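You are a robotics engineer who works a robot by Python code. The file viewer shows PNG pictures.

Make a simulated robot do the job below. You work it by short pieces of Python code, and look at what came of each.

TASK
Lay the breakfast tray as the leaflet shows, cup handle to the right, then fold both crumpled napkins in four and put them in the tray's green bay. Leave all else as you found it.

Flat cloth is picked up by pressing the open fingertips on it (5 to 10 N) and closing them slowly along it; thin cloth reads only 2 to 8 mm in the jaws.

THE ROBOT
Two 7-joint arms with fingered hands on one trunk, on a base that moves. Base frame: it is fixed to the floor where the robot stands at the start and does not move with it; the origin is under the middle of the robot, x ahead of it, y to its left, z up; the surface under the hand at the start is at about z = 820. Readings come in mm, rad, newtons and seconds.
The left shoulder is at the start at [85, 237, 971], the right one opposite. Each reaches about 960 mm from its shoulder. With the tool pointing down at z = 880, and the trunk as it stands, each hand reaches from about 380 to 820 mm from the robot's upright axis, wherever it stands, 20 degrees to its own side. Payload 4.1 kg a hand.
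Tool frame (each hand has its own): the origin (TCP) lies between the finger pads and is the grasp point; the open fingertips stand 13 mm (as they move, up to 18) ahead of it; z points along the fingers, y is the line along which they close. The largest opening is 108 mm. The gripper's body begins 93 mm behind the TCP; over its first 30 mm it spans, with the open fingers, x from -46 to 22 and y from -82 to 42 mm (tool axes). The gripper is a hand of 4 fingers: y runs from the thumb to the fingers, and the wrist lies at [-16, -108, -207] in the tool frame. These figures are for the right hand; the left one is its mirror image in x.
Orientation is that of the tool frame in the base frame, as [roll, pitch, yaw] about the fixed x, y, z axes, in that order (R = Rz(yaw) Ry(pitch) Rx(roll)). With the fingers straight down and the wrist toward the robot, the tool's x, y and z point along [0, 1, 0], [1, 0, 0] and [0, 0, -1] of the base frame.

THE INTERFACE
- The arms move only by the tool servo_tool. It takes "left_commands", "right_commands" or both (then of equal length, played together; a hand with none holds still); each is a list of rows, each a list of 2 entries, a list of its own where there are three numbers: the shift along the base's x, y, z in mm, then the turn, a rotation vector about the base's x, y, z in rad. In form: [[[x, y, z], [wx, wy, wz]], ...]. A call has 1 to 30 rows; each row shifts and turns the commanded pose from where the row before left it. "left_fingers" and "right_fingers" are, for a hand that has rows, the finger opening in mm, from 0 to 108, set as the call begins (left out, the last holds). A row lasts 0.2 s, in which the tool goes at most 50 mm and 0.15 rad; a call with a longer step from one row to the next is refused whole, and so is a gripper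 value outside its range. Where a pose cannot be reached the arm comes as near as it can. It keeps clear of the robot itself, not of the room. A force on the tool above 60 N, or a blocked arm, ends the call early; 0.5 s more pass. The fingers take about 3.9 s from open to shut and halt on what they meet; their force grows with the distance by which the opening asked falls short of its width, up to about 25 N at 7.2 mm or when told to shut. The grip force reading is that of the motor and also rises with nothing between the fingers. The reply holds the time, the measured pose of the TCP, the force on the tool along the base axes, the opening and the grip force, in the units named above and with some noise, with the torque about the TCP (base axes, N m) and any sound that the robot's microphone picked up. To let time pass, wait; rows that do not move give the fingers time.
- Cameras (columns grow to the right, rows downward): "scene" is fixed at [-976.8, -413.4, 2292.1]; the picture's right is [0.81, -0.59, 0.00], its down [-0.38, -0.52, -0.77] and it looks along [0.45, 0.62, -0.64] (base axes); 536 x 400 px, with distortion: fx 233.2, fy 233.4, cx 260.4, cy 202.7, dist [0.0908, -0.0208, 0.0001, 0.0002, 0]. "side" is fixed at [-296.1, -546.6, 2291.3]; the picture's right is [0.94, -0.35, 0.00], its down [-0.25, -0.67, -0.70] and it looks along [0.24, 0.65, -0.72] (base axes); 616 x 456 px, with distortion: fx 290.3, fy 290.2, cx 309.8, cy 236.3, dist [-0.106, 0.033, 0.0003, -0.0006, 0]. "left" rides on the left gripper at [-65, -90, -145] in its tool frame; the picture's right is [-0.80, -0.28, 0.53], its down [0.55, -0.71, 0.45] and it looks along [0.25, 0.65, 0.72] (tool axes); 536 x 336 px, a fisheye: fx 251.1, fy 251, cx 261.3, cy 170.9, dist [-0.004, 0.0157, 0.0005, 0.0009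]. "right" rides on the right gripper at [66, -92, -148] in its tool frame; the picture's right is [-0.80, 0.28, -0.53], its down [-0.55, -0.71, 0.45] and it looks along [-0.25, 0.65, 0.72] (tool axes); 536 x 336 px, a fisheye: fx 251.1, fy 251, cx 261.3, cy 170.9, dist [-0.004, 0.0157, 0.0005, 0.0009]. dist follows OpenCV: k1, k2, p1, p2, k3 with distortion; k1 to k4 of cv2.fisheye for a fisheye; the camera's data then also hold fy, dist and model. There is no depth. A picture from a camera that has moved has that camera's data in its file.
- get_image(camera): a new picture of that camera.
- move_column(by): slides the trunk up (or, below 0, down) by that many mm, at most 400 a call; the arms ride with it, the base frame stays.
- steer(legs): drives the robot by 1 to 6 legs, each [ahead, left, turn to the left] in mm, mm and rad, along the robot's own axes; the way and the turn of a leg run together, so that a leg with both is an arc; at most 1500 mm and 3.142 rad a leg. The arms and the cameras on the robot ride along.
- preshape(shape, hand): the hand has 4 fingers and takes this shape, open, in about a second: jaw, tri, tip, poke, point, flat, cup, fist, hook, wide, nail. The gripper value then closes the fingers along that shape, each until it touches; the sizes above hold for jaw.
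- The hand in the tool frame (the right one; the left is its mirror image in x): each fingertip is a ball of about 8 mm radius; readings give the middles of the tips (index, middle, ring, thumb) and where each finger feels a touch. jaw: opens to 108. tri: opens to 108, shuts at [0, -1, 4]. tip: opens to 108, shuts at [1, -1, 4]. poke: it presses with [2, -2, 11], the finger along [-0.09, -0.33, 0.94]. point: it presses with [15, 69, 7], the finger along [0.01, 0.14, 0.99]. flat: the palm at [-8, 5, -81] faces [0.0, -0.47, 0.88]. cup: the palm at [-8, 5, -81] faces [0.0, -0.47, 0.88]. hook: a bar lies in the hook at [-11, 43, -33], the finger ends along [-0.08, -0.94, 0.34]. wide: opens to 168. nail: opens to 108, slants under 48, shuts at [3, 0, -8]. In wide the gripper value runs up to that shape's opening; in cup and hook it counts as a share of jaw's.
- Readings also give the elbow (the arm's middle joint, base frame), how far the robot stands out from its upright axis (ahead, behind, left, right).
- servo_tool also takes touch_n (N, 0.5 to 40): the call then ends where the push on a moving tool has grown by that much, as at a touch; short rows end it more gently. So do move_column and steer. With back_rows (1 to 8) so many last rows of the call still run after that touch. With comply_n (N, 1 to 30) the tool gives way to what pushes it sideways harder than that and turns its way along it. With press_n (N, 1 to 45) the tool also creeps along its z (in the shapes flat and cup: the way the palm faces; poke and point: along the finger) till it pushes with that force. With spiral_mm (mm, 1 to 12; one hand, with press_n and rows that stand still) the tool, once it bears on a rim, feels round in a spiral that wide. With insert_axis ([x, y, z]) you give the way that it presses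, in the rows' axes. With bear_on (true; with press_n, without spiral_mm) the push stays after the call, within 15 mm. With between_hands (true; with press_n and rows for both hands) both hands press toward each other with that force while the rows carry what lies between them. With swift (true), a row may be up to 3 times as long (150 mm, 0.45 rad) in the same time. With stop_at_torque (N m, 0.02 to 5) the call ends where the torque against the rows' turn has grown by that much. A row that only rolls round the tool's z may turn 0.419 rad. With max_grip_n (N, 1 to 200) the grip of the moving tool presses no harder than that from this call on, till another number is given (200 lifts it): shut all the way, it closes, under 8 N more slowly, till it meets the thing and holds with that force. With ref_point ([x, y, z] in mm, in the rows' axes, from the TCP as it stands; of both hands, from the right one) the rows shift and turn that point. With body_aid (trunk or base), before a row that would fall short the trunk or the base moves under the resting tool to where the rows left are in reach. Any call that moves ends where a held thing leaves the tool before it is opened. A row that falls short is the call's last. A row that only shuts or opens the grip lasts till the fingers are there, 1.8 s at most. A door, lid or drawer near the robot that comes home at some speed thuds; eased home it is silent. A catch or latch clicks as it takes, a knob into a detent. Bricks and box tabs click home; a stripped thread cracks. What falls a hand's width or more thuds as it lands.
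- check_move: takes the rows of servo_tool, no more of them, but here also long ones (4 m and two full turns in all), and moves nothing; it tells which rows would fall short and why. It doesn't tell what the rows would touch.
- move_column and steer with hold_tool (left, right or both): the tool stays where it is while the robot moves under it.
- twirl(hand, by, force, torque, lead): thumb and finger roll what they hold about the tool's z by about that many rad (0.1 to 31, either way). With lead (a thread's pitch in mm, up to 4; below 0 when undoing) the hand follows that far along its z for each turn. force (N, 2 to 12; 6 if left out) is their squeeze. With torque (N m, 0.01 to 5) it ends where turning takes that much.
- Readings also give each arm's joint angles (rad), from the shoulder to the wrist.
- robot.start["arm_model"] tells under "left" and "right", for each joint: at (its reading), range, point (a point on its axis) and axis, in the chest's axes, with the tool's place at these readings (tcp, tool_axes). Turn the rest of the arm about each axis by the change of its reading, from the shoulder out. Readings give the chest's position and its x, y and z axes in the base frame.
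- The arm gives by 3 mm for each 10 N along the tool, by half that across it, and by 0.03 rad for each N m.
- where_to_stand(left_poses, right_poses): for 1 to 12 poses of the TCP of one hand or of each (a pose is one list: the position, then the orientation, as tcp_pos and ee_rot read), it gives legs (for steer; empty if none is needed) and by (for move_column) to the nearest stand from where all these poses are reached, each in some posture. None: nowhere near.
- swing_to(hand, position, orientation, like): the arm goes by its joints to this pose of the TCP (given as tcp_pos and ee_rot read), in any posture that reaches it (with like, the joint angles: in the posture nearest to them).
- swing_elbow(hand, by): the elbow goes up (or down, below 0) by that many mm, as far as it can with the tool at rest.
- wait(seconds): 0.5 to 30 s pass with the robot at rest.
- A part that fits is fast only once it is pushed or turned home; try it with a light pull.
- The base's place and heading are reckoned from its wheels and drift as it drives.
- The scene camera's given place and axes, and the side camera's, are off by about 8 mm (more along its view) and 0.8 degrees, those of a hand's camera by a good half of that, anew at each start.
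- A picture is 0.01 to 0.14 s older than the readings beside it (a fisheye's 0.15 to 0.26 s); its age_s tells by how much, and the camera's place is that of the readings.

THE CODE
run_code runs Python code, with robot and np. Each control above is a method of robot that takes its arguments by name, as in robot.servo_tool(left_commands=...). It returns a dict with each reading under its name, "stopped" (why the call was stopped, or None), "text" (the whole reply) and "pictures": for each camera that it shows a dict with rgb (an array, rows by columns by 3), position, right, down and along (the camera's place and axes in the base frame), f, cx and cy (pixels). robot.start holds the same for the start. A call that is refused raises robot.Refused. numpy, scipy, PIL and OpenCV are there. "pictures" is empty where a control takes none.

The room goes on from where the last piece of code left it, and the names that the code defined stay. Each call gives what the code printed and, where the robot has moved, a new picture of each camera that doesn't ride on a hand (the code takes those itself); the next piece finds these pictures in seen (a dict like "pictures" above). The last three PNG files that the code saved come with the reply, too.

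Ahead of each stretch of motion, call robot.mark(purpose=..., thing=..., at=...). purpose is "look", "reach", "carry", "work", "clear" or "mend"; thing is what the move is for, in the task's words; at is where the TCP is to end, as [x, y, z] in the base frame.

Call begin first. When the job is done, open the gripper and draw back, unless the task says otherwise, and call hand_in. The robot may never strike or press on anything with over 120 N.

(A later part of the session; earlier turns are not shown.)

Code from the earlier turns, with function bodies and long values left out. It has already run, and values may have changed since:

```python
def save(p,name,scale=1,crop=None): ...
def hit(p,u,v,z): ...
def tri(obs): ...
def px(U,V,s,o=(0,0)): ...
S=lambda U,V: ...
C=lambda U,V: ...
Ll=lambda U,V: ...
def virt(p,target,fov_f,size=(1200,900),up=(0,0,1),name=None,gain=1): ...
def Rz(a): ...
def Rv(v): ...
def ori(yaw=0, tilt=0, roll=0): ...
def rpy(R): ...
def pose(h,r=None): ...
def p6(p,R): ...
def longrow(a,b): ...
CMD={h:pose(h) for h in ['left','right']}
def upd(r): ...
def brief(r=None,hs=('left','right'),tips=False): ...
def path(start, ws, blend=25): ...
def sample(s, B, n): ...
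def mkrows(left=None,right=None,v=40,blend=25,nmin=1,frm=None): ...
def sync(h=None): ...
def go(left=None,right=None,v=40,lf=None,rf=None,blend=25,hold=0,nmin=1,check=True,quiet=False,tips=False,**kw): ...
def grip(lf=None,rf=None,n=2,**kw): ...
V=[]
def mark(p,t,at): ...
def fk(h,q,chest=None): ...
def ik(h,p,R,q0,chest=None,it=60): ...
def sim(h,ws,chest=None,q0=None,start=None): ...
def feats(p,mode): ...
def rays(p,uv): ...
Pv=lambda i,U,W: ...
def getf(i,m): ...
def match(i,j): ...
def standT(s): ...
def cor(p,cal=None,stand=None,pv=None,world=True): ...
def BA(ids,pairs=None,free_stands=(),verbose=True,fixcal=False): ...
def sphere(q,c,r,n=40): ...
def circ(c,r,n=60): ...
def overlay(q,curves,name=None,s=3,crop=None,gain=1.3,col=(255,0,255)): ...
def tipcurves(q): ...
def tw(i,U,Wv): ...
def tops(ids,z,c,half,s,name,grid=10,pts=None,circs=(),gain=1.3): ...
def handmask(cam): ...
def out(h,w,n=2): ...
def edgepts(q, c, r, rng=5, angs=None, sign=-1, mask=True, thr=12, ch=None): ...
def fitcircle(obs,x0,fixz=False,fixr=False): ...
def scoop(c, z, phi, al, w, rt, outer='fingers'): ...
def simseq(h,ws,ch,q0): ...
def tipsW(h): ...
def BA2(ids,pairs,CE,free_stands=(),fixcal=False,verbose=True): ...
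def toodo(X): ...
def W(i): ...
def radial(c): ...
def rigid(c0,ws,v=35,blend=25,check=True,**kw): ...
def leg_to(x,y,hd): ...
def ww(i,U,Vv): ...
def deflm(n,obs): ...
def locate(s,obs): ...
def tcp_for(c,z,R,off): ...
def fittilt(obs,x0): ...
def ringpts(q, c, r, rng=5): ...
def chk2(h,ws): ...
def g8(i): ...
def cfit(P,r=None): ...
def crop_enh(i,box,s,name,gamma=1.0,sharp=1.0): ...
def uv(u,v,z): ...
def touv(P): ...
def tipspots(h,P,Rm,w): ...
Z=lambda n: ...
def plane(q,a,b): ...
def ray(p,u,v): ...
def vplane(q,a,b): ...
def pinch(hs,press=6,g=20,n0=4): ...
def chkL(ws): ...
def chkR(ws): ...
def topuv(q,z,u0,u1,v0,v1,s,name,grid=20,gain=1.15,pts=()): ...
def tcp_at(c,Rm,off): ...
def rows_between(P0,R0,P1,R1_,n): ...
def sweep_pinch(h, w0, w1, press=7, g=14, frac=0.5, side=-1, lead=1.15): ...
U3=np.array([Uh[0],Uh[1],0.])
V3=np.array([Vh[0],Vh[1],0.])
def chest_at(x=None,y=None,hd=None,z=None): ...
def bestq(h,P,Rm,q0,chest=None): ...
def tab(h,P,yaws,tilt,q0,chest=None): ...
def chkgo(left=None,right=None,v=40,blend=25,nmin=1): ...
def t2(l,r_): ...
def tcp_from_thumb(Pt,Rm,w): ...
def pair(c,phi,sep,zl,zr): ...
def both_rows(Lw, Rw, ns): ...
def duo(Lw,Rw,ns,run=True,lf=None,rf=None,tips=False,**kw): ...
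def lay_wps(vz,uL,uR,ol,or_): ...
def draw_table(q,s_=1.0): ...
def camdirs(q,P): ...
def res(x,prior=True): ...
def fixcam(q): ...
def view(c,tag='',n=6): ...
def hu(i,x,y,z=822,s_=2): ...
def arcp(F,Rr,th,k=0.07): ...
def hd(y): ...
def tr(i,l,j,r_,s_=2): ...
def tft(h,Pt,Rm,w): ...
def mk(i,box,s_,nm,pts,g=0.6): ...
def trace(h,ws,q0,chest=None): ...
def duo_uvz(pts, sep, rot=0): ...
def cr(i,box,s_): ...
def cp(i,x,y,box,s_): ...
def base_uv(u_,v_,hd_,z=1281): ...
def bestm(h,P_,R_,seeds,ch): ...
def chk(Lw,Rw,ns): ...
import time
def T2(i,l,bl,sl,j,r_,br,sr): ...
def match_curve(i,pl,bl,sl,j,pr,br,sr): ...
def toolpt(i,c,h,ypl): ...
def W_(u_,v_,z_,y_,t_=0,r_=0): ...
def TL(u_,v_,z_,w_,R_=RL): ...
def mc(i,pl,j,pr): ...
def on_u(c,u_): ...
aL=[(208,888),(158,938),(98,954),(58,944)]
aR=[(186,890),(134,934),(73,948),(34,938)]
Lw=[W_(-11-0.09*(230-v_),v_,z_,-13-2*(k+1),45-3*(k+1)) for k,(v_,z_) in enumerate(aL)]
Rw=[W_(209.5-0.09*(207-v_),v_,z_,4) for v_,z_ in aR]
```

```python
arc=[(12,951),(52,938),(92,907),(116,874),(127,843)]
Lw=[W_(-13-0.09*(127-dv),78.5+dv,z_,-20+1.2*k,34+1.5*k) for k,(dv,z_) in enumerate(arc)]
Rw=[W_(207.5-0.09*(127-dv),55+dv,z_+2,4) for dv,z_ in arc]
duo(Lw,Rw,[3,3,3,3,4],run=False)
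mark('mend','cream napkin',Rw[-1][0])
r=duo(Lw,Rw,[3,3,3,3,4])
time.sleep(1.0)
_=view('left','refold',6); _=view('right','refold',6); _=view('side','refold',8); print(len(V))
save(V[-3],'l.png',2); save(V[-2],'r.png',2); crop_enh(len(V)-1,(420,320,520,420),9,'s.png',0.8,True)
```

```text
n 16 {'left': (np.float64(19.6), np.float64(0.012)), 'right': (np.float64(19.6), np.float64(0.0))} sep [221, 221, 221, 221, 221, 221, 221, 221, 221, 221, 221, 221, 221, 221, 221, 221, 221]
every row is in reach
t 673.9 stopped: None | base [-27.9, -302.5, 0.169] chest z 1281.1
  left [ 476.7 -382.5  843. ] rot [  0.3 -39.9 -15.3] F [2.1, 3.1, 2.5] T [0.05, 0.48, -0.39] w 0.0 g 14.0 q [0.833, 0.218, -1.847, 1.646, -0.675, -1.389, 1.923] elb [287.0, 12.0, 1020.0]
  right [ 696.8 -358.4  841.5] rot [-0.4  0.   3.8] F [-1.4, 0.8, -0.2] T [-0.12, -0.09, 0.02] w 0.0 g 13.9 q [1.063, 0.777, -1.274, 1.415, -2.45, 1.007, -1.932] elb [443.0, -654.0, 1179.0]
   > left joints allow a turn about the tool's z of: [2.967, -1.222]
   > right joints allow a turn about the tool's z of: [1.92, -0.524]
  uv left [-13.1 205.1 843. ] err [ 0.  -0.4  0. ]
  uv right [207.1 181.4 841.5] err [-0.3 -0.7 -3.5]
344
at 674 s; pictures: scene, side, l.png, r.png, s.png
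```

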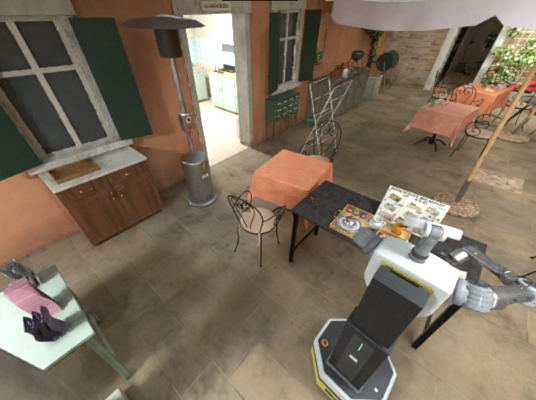

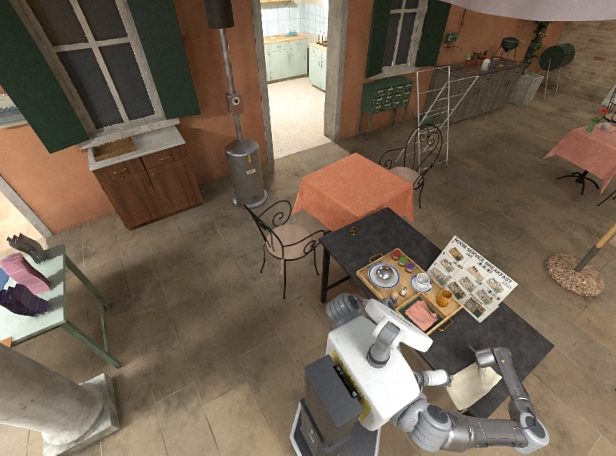

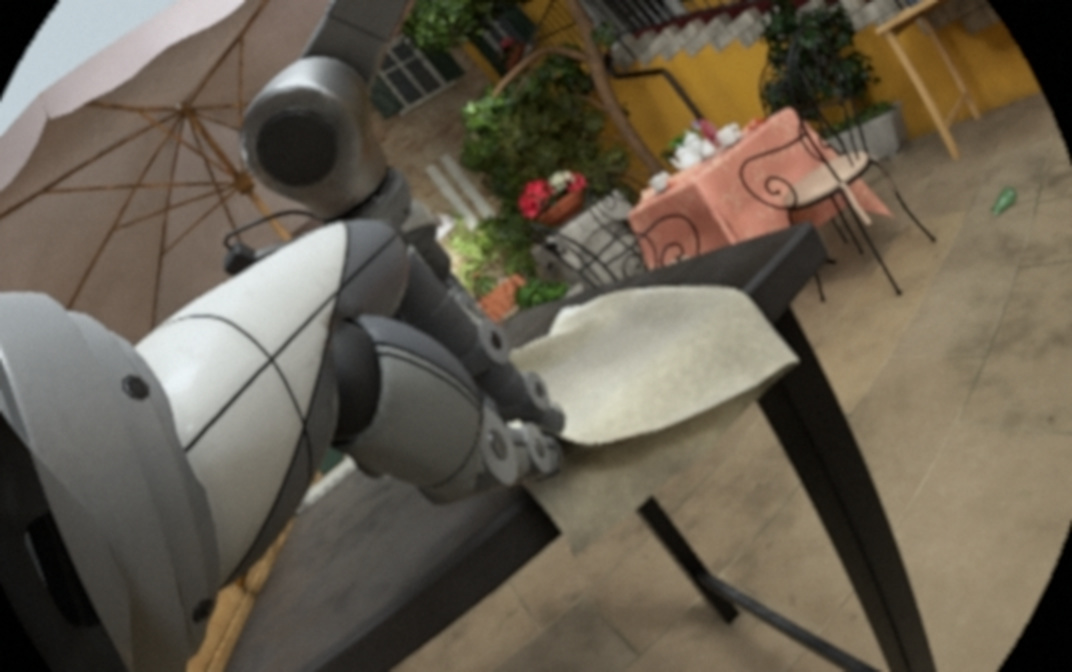

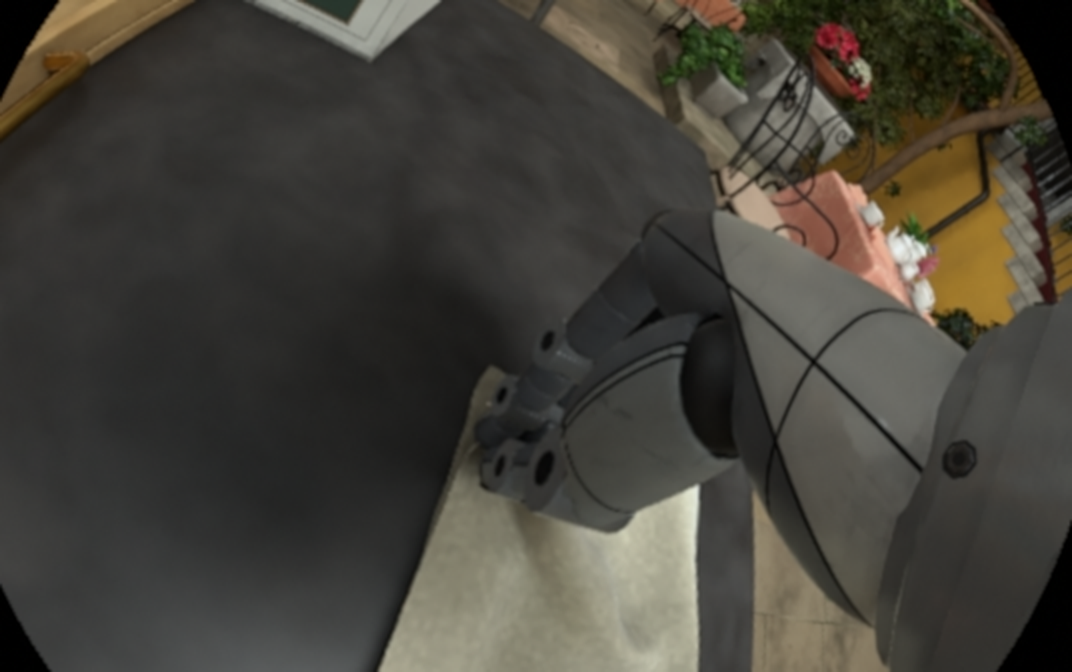

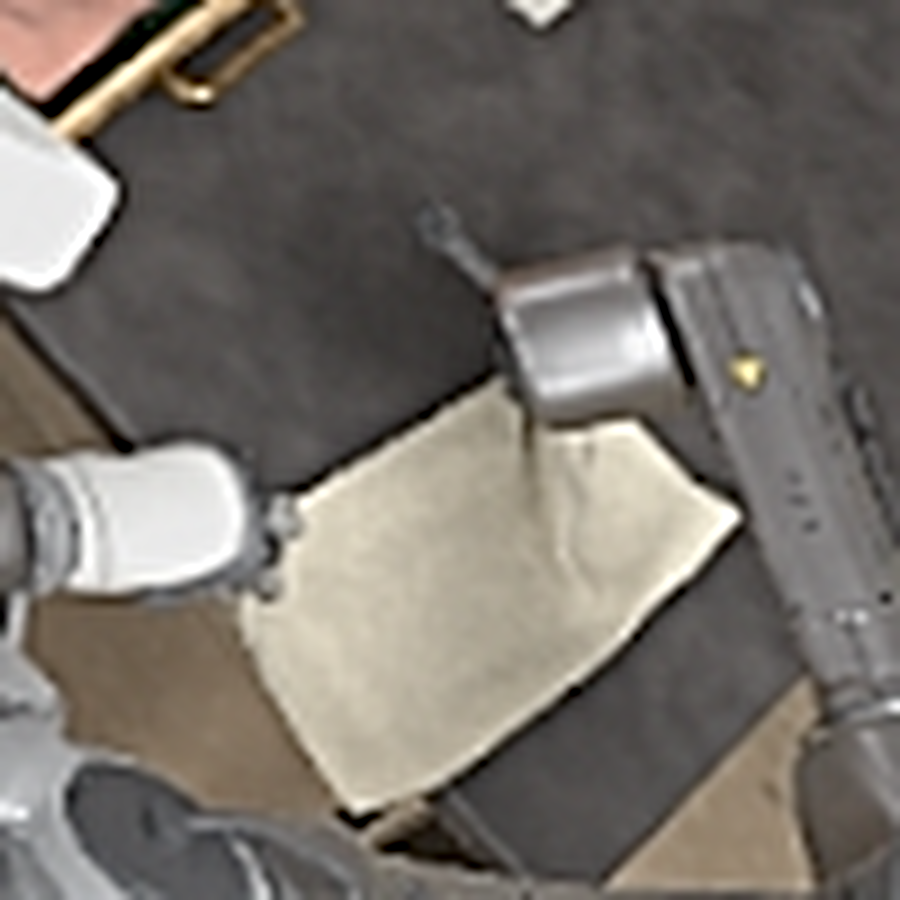

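```python
Lw=[W_(-18,206,840,-15,40),W_(-36,210,838,-15,40),W_(-52,212,846,-15,40),W_(-60,212,862,-15,40)]
Rw=[W_(219,180,842,4),W_(232,178,842,4),W_(243,176,850,4),W_(236,150,880,6)]
duo(Lw,Rw,[4,4,2,3],run=False)
mark('clear','cream napkin',Rw[-1][0])
r=duo(Lw,Rw,[4,4,2,3],lf=40,rf=38,tips=True)
time.sleep(1.0)
_=view('left','released2',6); _=view('right','released2',6); _=view('side','released2',8); print(len(V))
save(V[-3],'l.png',2); save(V[-2],'r.png',2); crop_enh(len(V)-1,(420,320,520,420),9,'s.png',0.8,True)
```

```text
n 13 {'left': (np.float64(11.2), np.float64(0.001)), 'right': (np.float64(15.1), np.float64(0.013))} sep [221, 223, 227, 232, 237, 244, 252, 262, 274, 292, 299, 302, 303, 302]
every row is in reach
t 676.9 stopped: None | base [-27.9, -302.5, 0.169] chest z 1280.8
  left [ 428.8 -386.2  862.8] rot [  0.  -40.2 -14.7] F [1.0, 2.8, 1.7] T [-0.01, 0.42, -0.34] w 38.9 g 0.0 q [0.785, 0.209, -1.868, 1.768, -0.712, -1.515, 1.843] elb [273.0, 10.0, 1006.0]
    tips [[-8.8, 26.4, 4.3], [9.6, 26.5, 3.7], [26.9, -8.0, -60.1], [2.3, -27.1, 3.2]]
  right [ 731.3 -383.2  877.2] rot [-0.3  0.   5.6] F [-0.8, 0.1, 0.3] T [0.06, -0.24, 0.03] w 38.2 g 0.1 q [1.107, 0.831, -1.258, 1.346, -2.32, 0.939, -2.094] elb [445.0, -667.0, 1203.0]
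    tips [[8.6, 26.6, 3.0], [-9.5, 25.4, 4.2], [-26.6, -7.6, -59.6], [-1.8, -28.1, 2.9]]
   > left joints allow a turn about the tool's z of: [2.443, -1.047]
   > right joints allow a turn about the tool's z of: [1.92, -0.524]
  uv left [-60.6 211.8 862.8] err [-0.6 -0.4  0.8]
  uv right [235.4 149.7 877.2] err [-0.5 -0.4 -2.8]
347
at 677 s; pictures: scene, side, l.png, r.png, s.png
```

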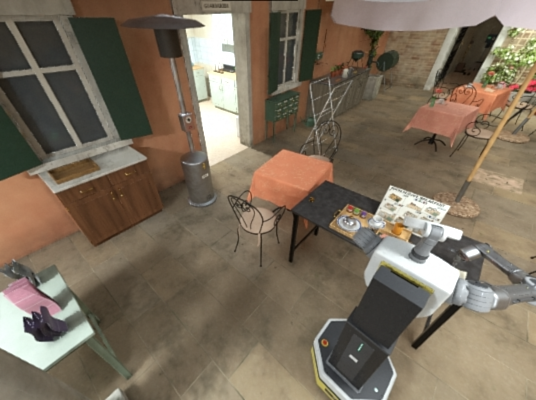

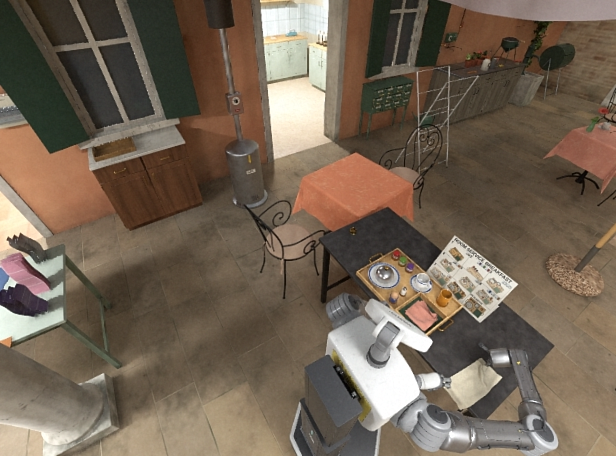

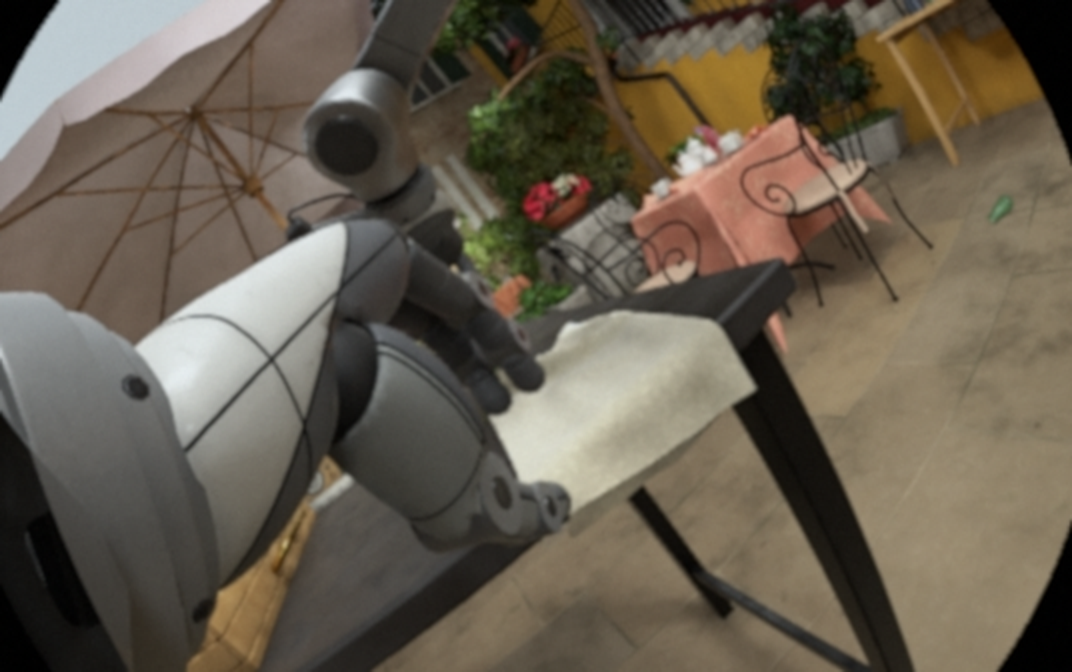

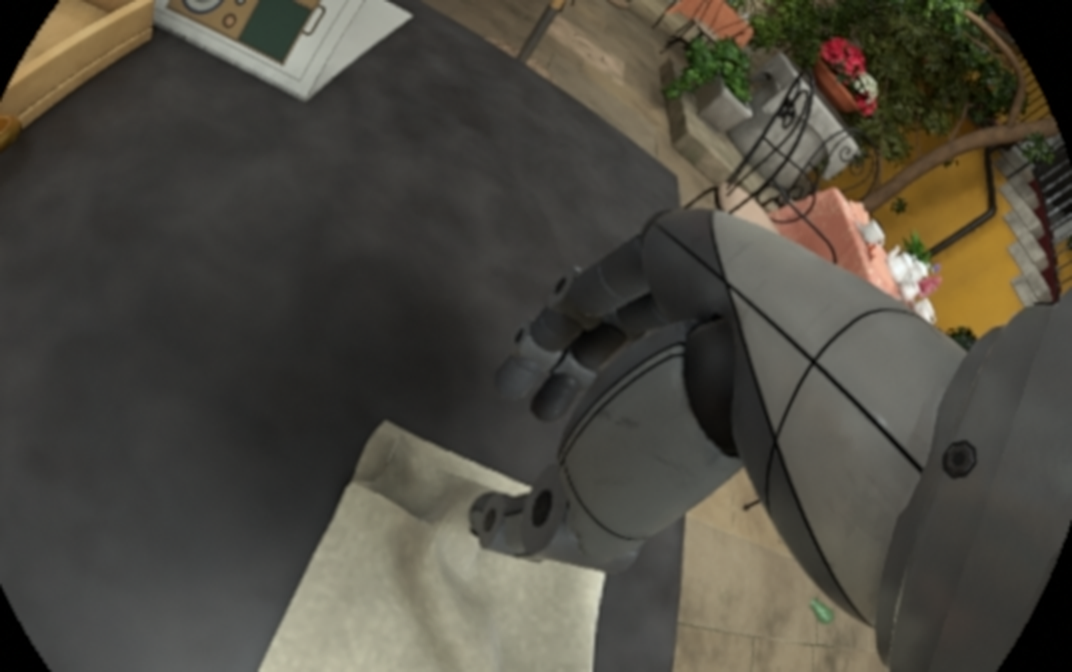

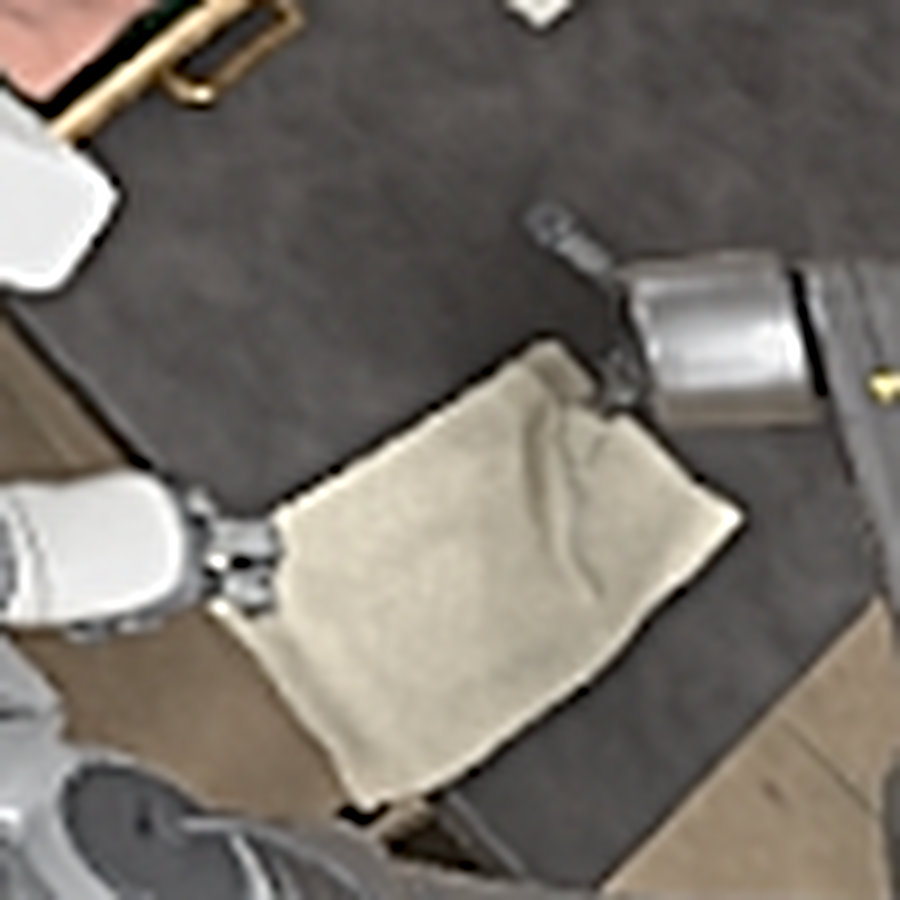

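```python
crop_enh(345,(120,190,320,336),5,'r.png',0.9,1.5)
crop_enh(344,(230,140,400,290),6,'l.png',0.9,1.5)
print('lower far corner',hu(345,385,421,823),'top end',hu(345,352,482,828),hu(345,437,525,828),'crease far',hu(345,605,572,826),hu(345,592,668,826),'hem',hu(345,260,668,826))
print('crease near corner',tr(341,(800,361),344,(757,391)))
print('crease at edge',on_u((V[344],716/2,321/2),0))
for nm,p in [('far crease',(743,516)),('near crease',(368,808)),('mid crease',(600,672)),('crease2',(450,778))]:
    c=cp(346,*p,(420,320),9); print(nm,np.round(touv(hit(c[0],c[1],c[2],824)),1))
```

```text
lower far corner [246.2 189.6 823. ] top end [212.8 194.5 828. ] [209.9 154.8 828. ] crease far [215.5  61.1 826. ] [165.4  60.1 826. ] hem [130.9 204.4 826. ]
crease near corner (array([-64.1, 115.7, 805.1]), np.float64(1.5))
crease at edge [  0.   73.8 818.3]
far crease [249.3  63.5 824. ]
near crease [-47.6  91.9 824. ]
mid crease [110.9  61.4 824. ]
crease2 [-1.00e-01  7.59e+01  8.24e+02]
at 677 s; pictures: r.png, l.png
```

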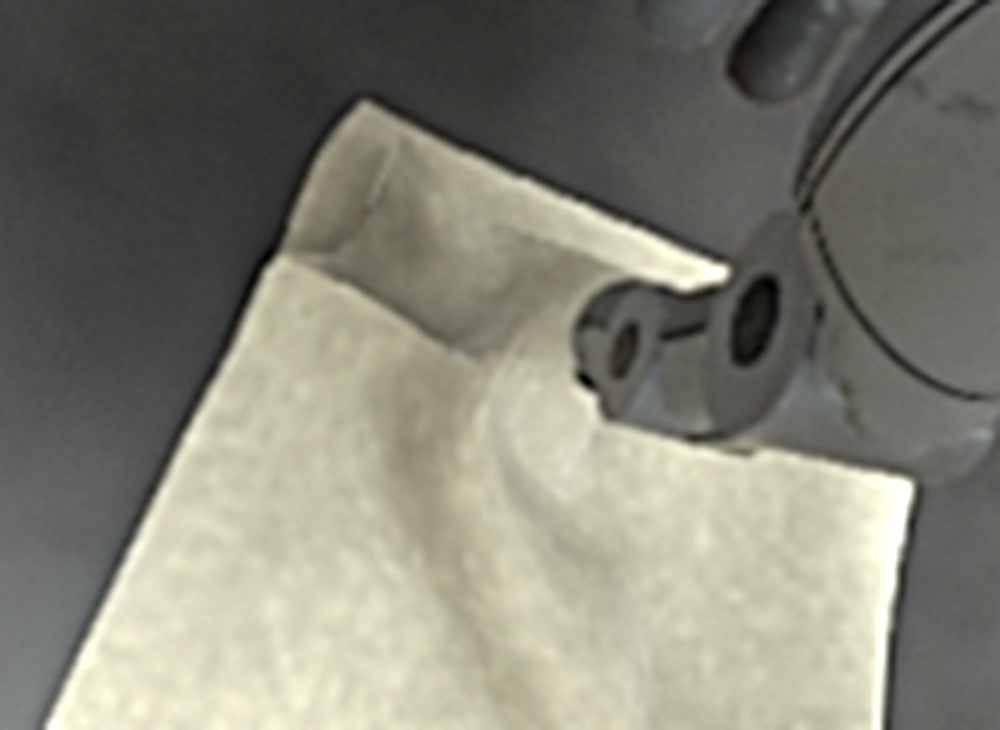

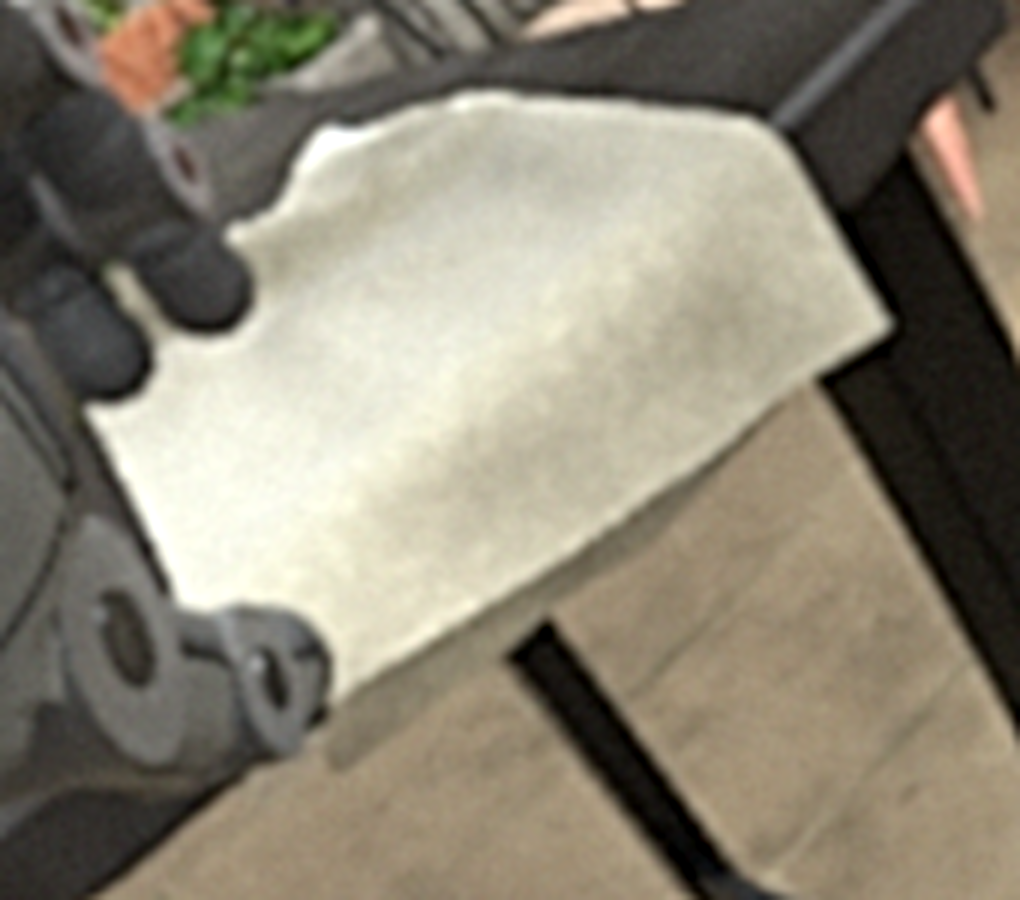

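```python
mark('work','cream napkin',uv(224,96,835))
r=duo(None,[W_(215,110,866,8),W_(206,88,846,10)],[3,3])
r=upd(robot.servo_tool(right_commands=[[[0,0,-4],[0,0,0]]]+Z(3),press_n=4.5)); sync('right'); brief(r,['right']); print(touv(pose('right')[0]))
d_=(U3*18+V3*8)/5
r=upd(robot.servo_tool(right_commands=[[[float(d_[0]),float(d_[1]),0],[0,0,0]]]*5,press_n=4.5)); sync('right'); brief(r,['right']); print(touv(pose('right')[0]))
time.sleep(0.6)
_=view('left','dragged',6); _=view('right','dragged',6); _=view('side','dragged',8); print(len(V))
save(V[-3],'l.png',2); save(V[-2],'r.png',2); crop_enh(len(V)-1,(420,320,520,420),9,'s.png',0.8,True)
```

```text
t 678.4 stopped: None | base [-27.9, -302.5, 0.169] chest z 1280.8
  right [ 715.8 -450.7  842.6] rot [-0.3  0.3  9.7] F [-0.8, 2.0, 0.1] T [-0.29, -0.01, 0.0] w 38.2 g 0.1 q [1.018, 0.951, -1.286, 1.374, -2.281, 0.771, -2.208] elb [418.0, -715.0, 1198.0]
   > right joints allow a turn about the tool's z of: [2.269, -0.349]
  uv right [205.8  87.1 842.6] err [ 0.  -0.9 -3.4]
t 679.7 stopped: None | base [-27.9, -302.5, 0.169] chest z 1280.9
  right [ 716.  -450.6  833.9] rot [-0.2  0.1  9.7] F [0.2, 1.4, 3.6] T [-0.24, -0.06, 0.0] w 38.5 g 0.1 q [1.007, 0.939, -1.288, 1.36, -2.295, 0.757, -2.203] elb [418.0, -713.0, 1192.0]
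   > left_mean force: [-0.11, 2.76, 1.56]
   > right_mean force: [-0.29, 1.61, 2.08]
   > right joints allow a turn about the tool's z of: [2.094, -0.349]
[206.   87.2 833.9]
t 681.1 stopped: None | base [-28.0, -302.5, 0.169] chest z 1280.9
  right [ 731.7 -438.4  834. ] rot [-0.2  0.1  9.7] F [-1.6, 0.8, 4.6] T [-0.28, -0.22, 0.08] w 36.9 g 0.1 q [1.028, 0.894, -1.29, 1.283, -2.264, 0.747, -2.244] elb [426.0, -696.0, 1189.0]
   > right joints allow a turn about the tool's z of: [1.92, -0.175]
[224.   95.7 834. ]
350
at 681 s; pictures: scene, side, l.png, r.png, s.png
```

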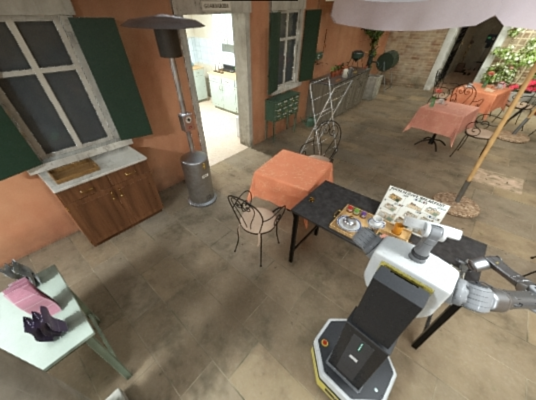

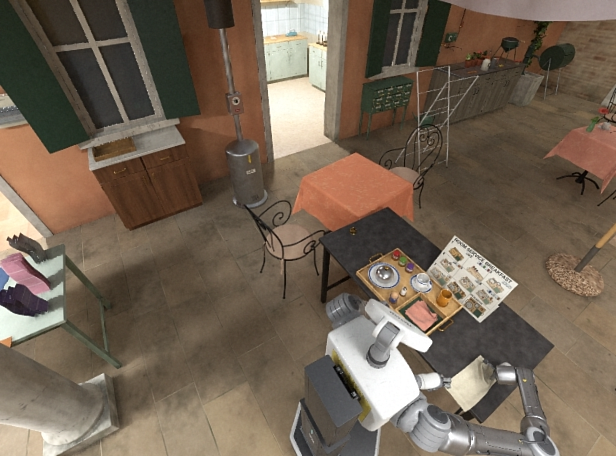

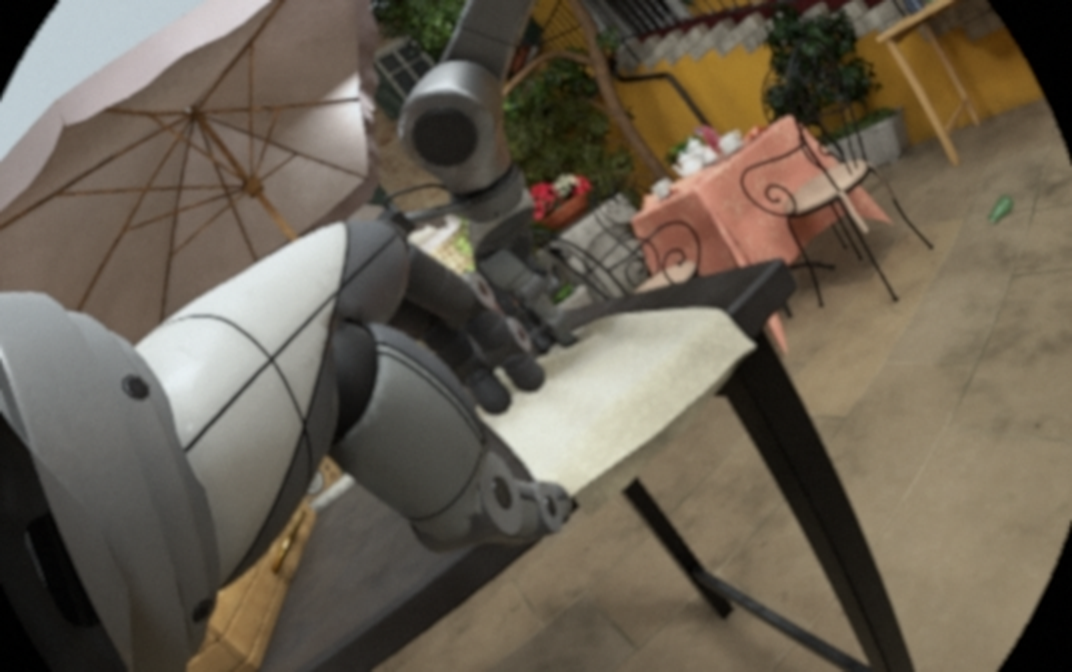

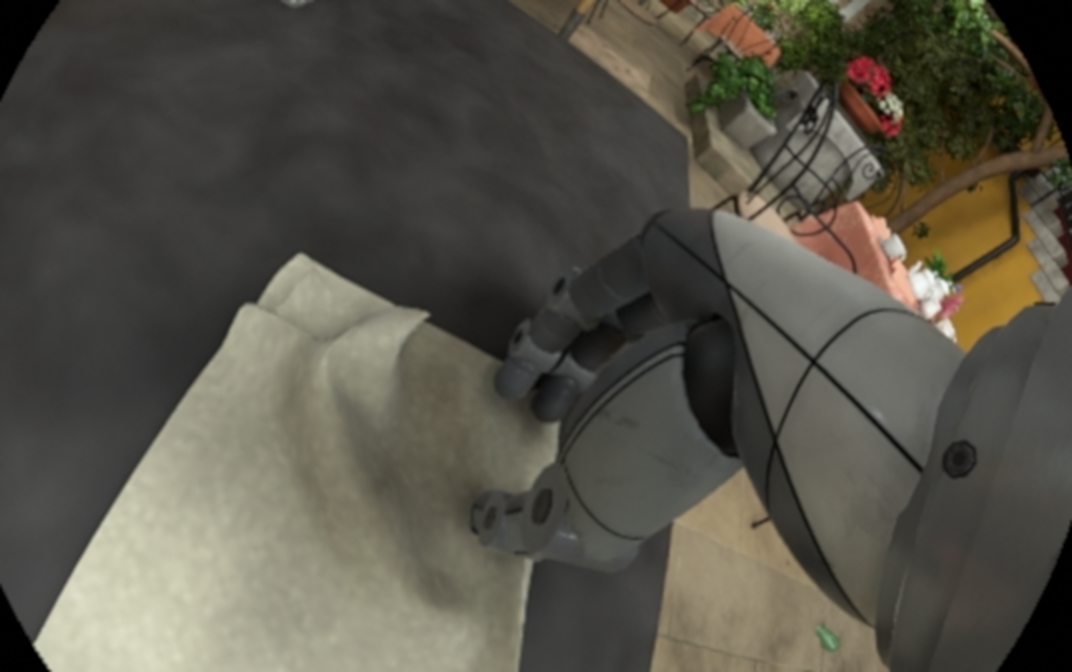

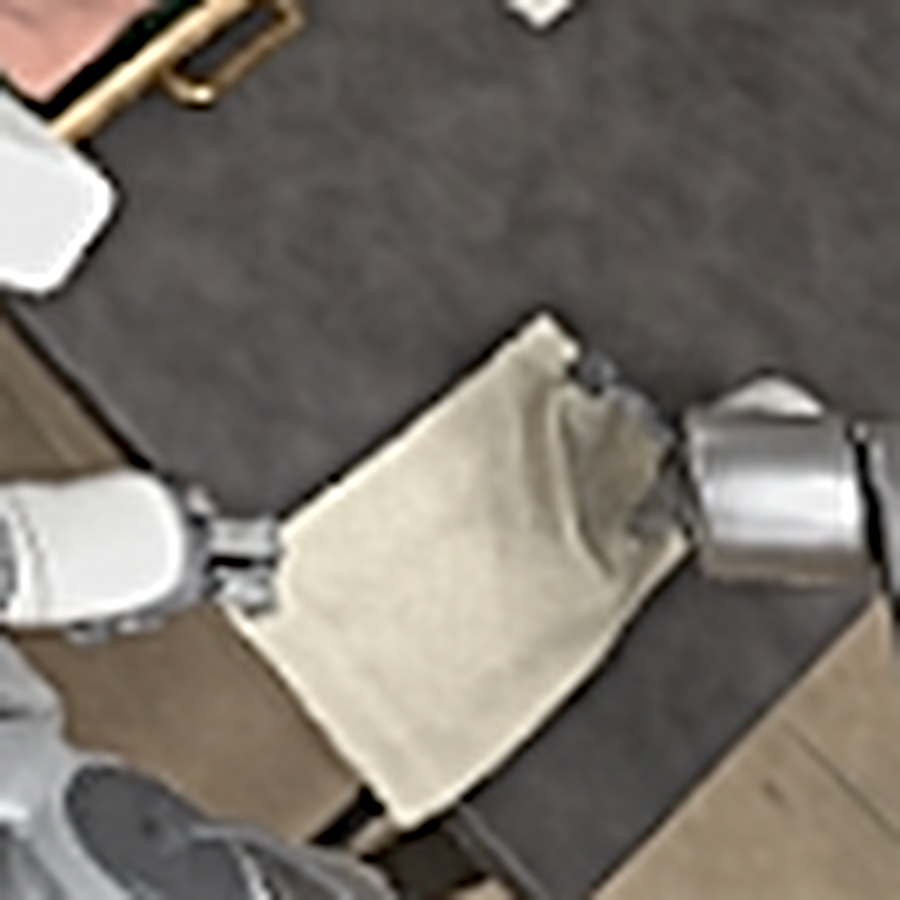

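```python
crop_enh(347,(230,140,400,290),6,'l.png',0.9,1.5)
for nm,p in [('near crease',(403,826)),('crease2',(462,795)),('mid crease',(600,665)),('side',(300,690)),('side2',(225,605)),('hem',(285,525)),('far lower',(546,314))]:
    c=cp(349,*p,(420,320),9); print(nm,[np.round(touv(hit(c[0],c[1],c[2],z)),1) for z in (824,812)])
c=cp(349,403,826,(420,320),9)
X,e=tri([c,(V[347],757/2-.25,345/2-.25)]); print('crease corner',touv(X),e)
print('crease at edge',on_u((V[347],724/2,310/2),0))
print('hem',[hu(348,*p,826) for p in [(35,642),(100,525),(200,375),(245,305)]],'crease',hu(348,520,668,826))
```

```text
near crease [array([-39.4,  75.7, 824. ]), array([-33.1,  74.6, 812. ])]
crease2 [array([ -1.7,  67. , 824. ]), array([  4.9,  65.9, 812. ])]
mid crease [array([113.9,  63.6, 824. ]), array([121.4,  62.4, 812. ])]
side [array([-31.1, 150.8, 824. ]), array([-24.8, 150.3, 812. ])]
side2 [array([-30.4, 203.4, 824. ]), array([-24.1, 203.3, 812. ])]
hem [array([ 30.5, 212.3, 824. ]), array([ 37.3, 212.4, 812. ])]
far lower [array([254.9, 201. , 824. ]), array([263.5, 200.9, 812. ])]
crease corner [-26.2  74.1 800. ] [array([-0. , -0.2]), array([ 0.8, -0.2])]
crease at edge [ -0.   64.5 819.8]
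hem [array([ 95. , 206.8, 826. ]), array([134.2, 205.2, 826. ]), array([190.1, 203.3, 826. ]), array([220.1, 205. , 826. ])] crease [148.6  67.7 826. ]
at 681 s; pictures: l.png
```

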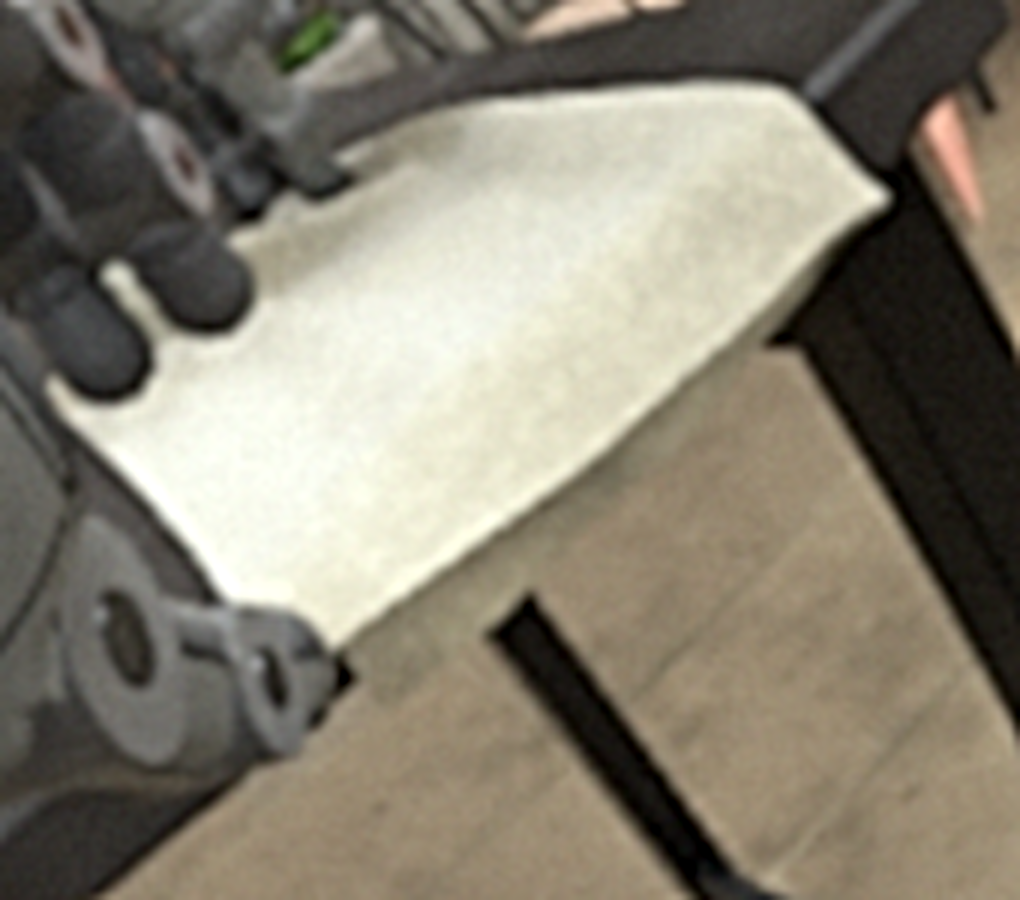

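```python
print('lower corner',[on_u(cp(347,375,700,(230,140),6),u_) for u_ in (-5,-12,-20)])
mark('work','cream napkin',uv(232,93,834))
d_=(U3*8.5-V3*2.5)/3
r=upd(robot.servo_tool(right_commands=[[[float(d_[0]),float(d_[1]),0],[0,0,0]]]*3,press_n=4.5)); sync('right'); brief(r,['right']); print(touv(pose('right')[0]))
time.sleep(0.6)
_=view('left','dragged2',6); _=view('side','dragged2',8); print(len(V))
crop_enh(len(V)-2,(230,140,400,290),6,'l.png',0.9,1.5); crop_enh(len(V)-1,(420,320,520,420),9,'s.png',0.8,True)
RR=ori(42,45,0)
def TR(u_,v_,z_,w_,R_=RR): return (tft('right',uv(u_,v_,z_),R_,w_),R_)
Rw=[W_(228,93,866,12,4),W_(130,90,900,25,18),W_(10,90,885,38,36),TR(-50,78,800,66),TR(-42,80,787,66)]
print(chk(None,Rw,[2,4,5,4,3]))
```

```text
lower corner [array([ -5. , 208. , 790.6]), array([-12. , 208.8, 794.2]), array([-20. , 209.6, 798.4])]
t 682.3 stopped: None | base [-28.0, -302.5, 0.169] chest z 1280.9
  right [ 740.2 -439.   834.3] rot [-0.2  0.1  9.7] F [-1.9, 1.1, 4.5] T [-0.14, -0.32, 0.02] w 36.9 g 0.1 q [1.035, 0.881, -1.292, 1.243, -2.238, 0.731, -2.278] elb [428.0, -692.0, 1189.0]
   > right joints allow a turn about the tool's z of: [1.92, -0.175]
[232.2  93.3 834.3]
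352
every row is in reach
at 682 s; pictures: scene, side, l.png, s.png
```

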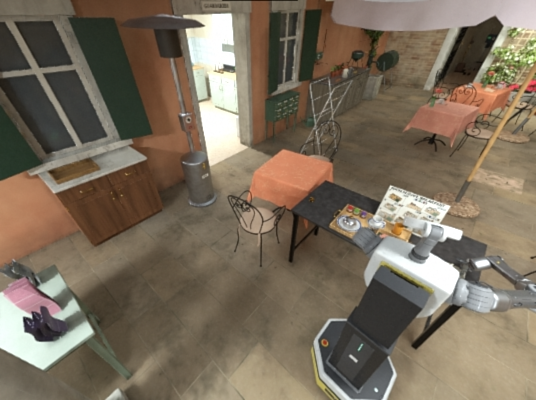

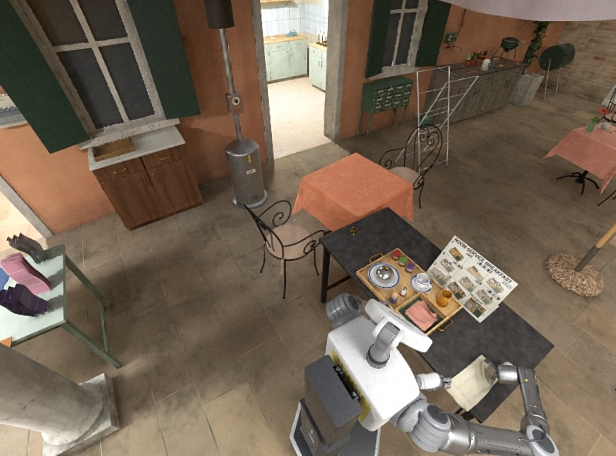

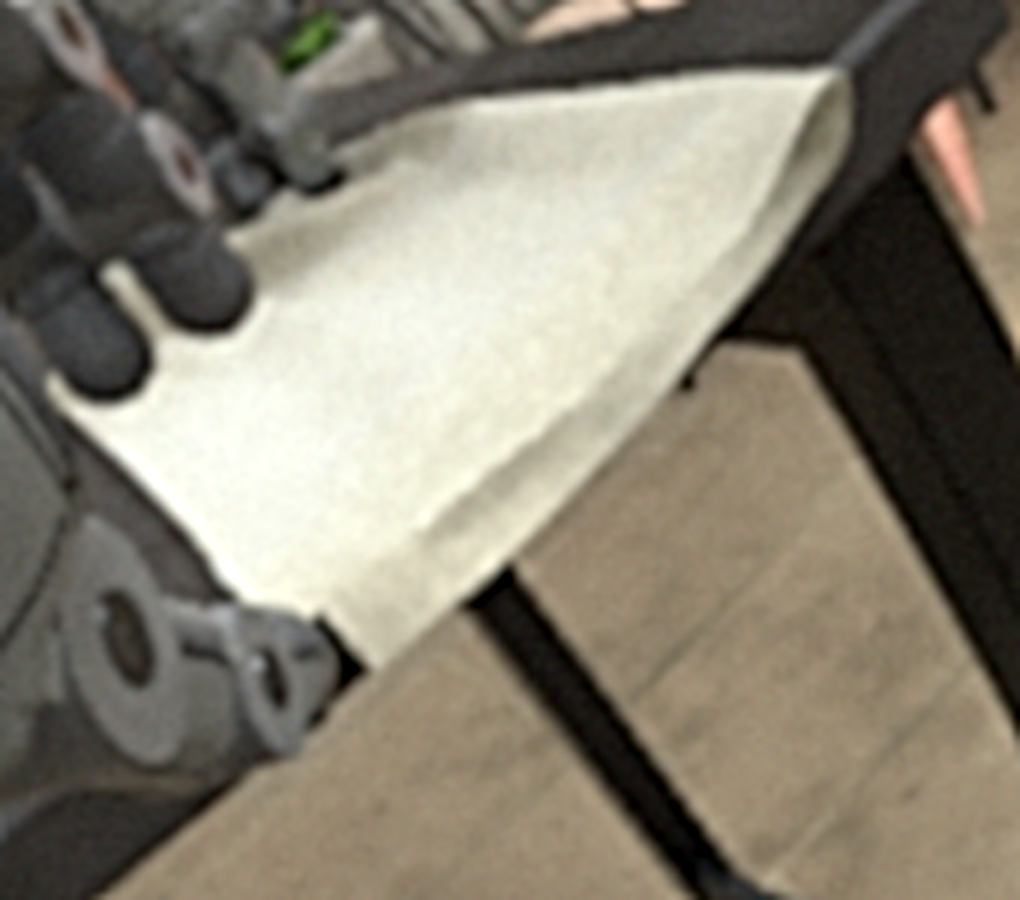

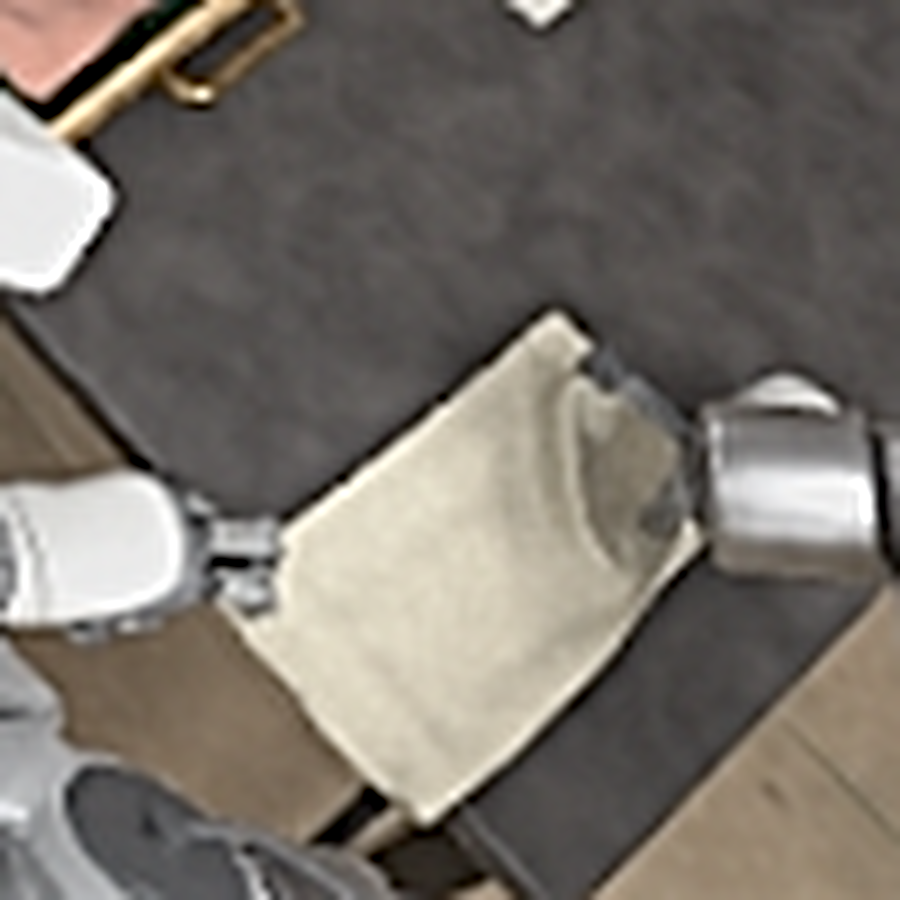

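```python
Rw=[W_(228,93,868,12,4),W_(130,90,902,25,18),W_(10,90,890,38,36),TR(-54,76,812,64),TR(-46,77,790,64)]
Lw=[CMD['left'],W_(-58,206,860,-14,41),TL(-62,197,826,64),TL(-53,194,803,64),TL(-46,193,787,64)]
duo(Lw,Rw,[2,4,5,4,3],run=False)
mark('reach','cream napkin',Rw[-1][0])
r=duo(Lw,Rw,[2,4,5,4,3],lf=64,rf=64,tips=True)
time.sleep(0.8)
_=view('left','pre2',6); _=view('right','pre2',6); _=view('side','pre2',8); print(len(V))
save(V[-3],'l.png',2); save(V[-2],'r.png',2); crop_enh(len(V)-1,(420,320,520,420),9,'s.png',0.8,True)
for h in ('left','right'): print(h,[touv(t_) for t_ in tipsW(h)])
```

```text
n 18 {'left': (np.float64(8.1), np.float64(0.016)), 'right': (np.float64(34.4), np.float64(0.09))} sep [316, 315, 312, 305, 283, 253, 226, 200, 170, 142, 120, 107, 98, 92, 89, 88, 87, 86, 86]
every row is in reach
t 686.3 stopped: None | base [-28.0, -302.5, 0.169] chest z 1281.4
  left [ 471.9 -410.6  818.2] rot [ -0.3 -45.2 -12.6] F [-0.6, 1.8, 2.5] T [0.0, 0.47, -0.13] w 61.9 g 0.1 q [0.775, 0.106, -1.883, 1.447, -0.78, -1.424, 2.023] elb [269.0, -29.0, 998.0]
    tips [[-8.7, 39.5, 4.2], [8.9, 38.9, 4.4], [26.9, -8.0, -60.1], [3.6, -39.0, 3.0]]
  right [ 489.4 -495.5  818.7] rot [ -0.3 -45.   42.3] F [-0.5, 0.7, -3.1] T [0.39, -0.34, 0.05] w 64.3 g 0.0 q [-0.148, 1.021, -0.483, 1.784, -2.78, -0.298, -2.709] elb [118.0, -843.0, 1068.0]
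    tips [[8.1, 39.3, 4.1], [-9.5, 40.2, 4.0], [-26.6, -7.6, -59.6], [-4.9, -39.9, 3.6]]
   > left joints allow a turn about the tool's z of: [2.443, -0.873]
   > right joints allow a turn about the tool's z of: [1.222, -0.698]
  uv left [-23.8 178.7 818.2] err [-0.  -0.4  0.8]
  uv right [-24.9  92.  818.7] err [-0.1 -0.6 -1.7]
355
left [array([4.000e-01, 1.578e+02, 8.433e+02]), array([  7.7, 173.8, 842.7]), array([-55.9, 223.7, 854.8]), array([-45.2, 192.6, 788.4])]
right [array([ -2.3, 114.3, 843.6]), array([  6.9,  99.3, 844.3]), array([-53.1,  45.5, 855.6]), array([-44.7,  74.9, 788. ])]
at 686 s; pictures: scene, side, l.png, r.png, s.png
```

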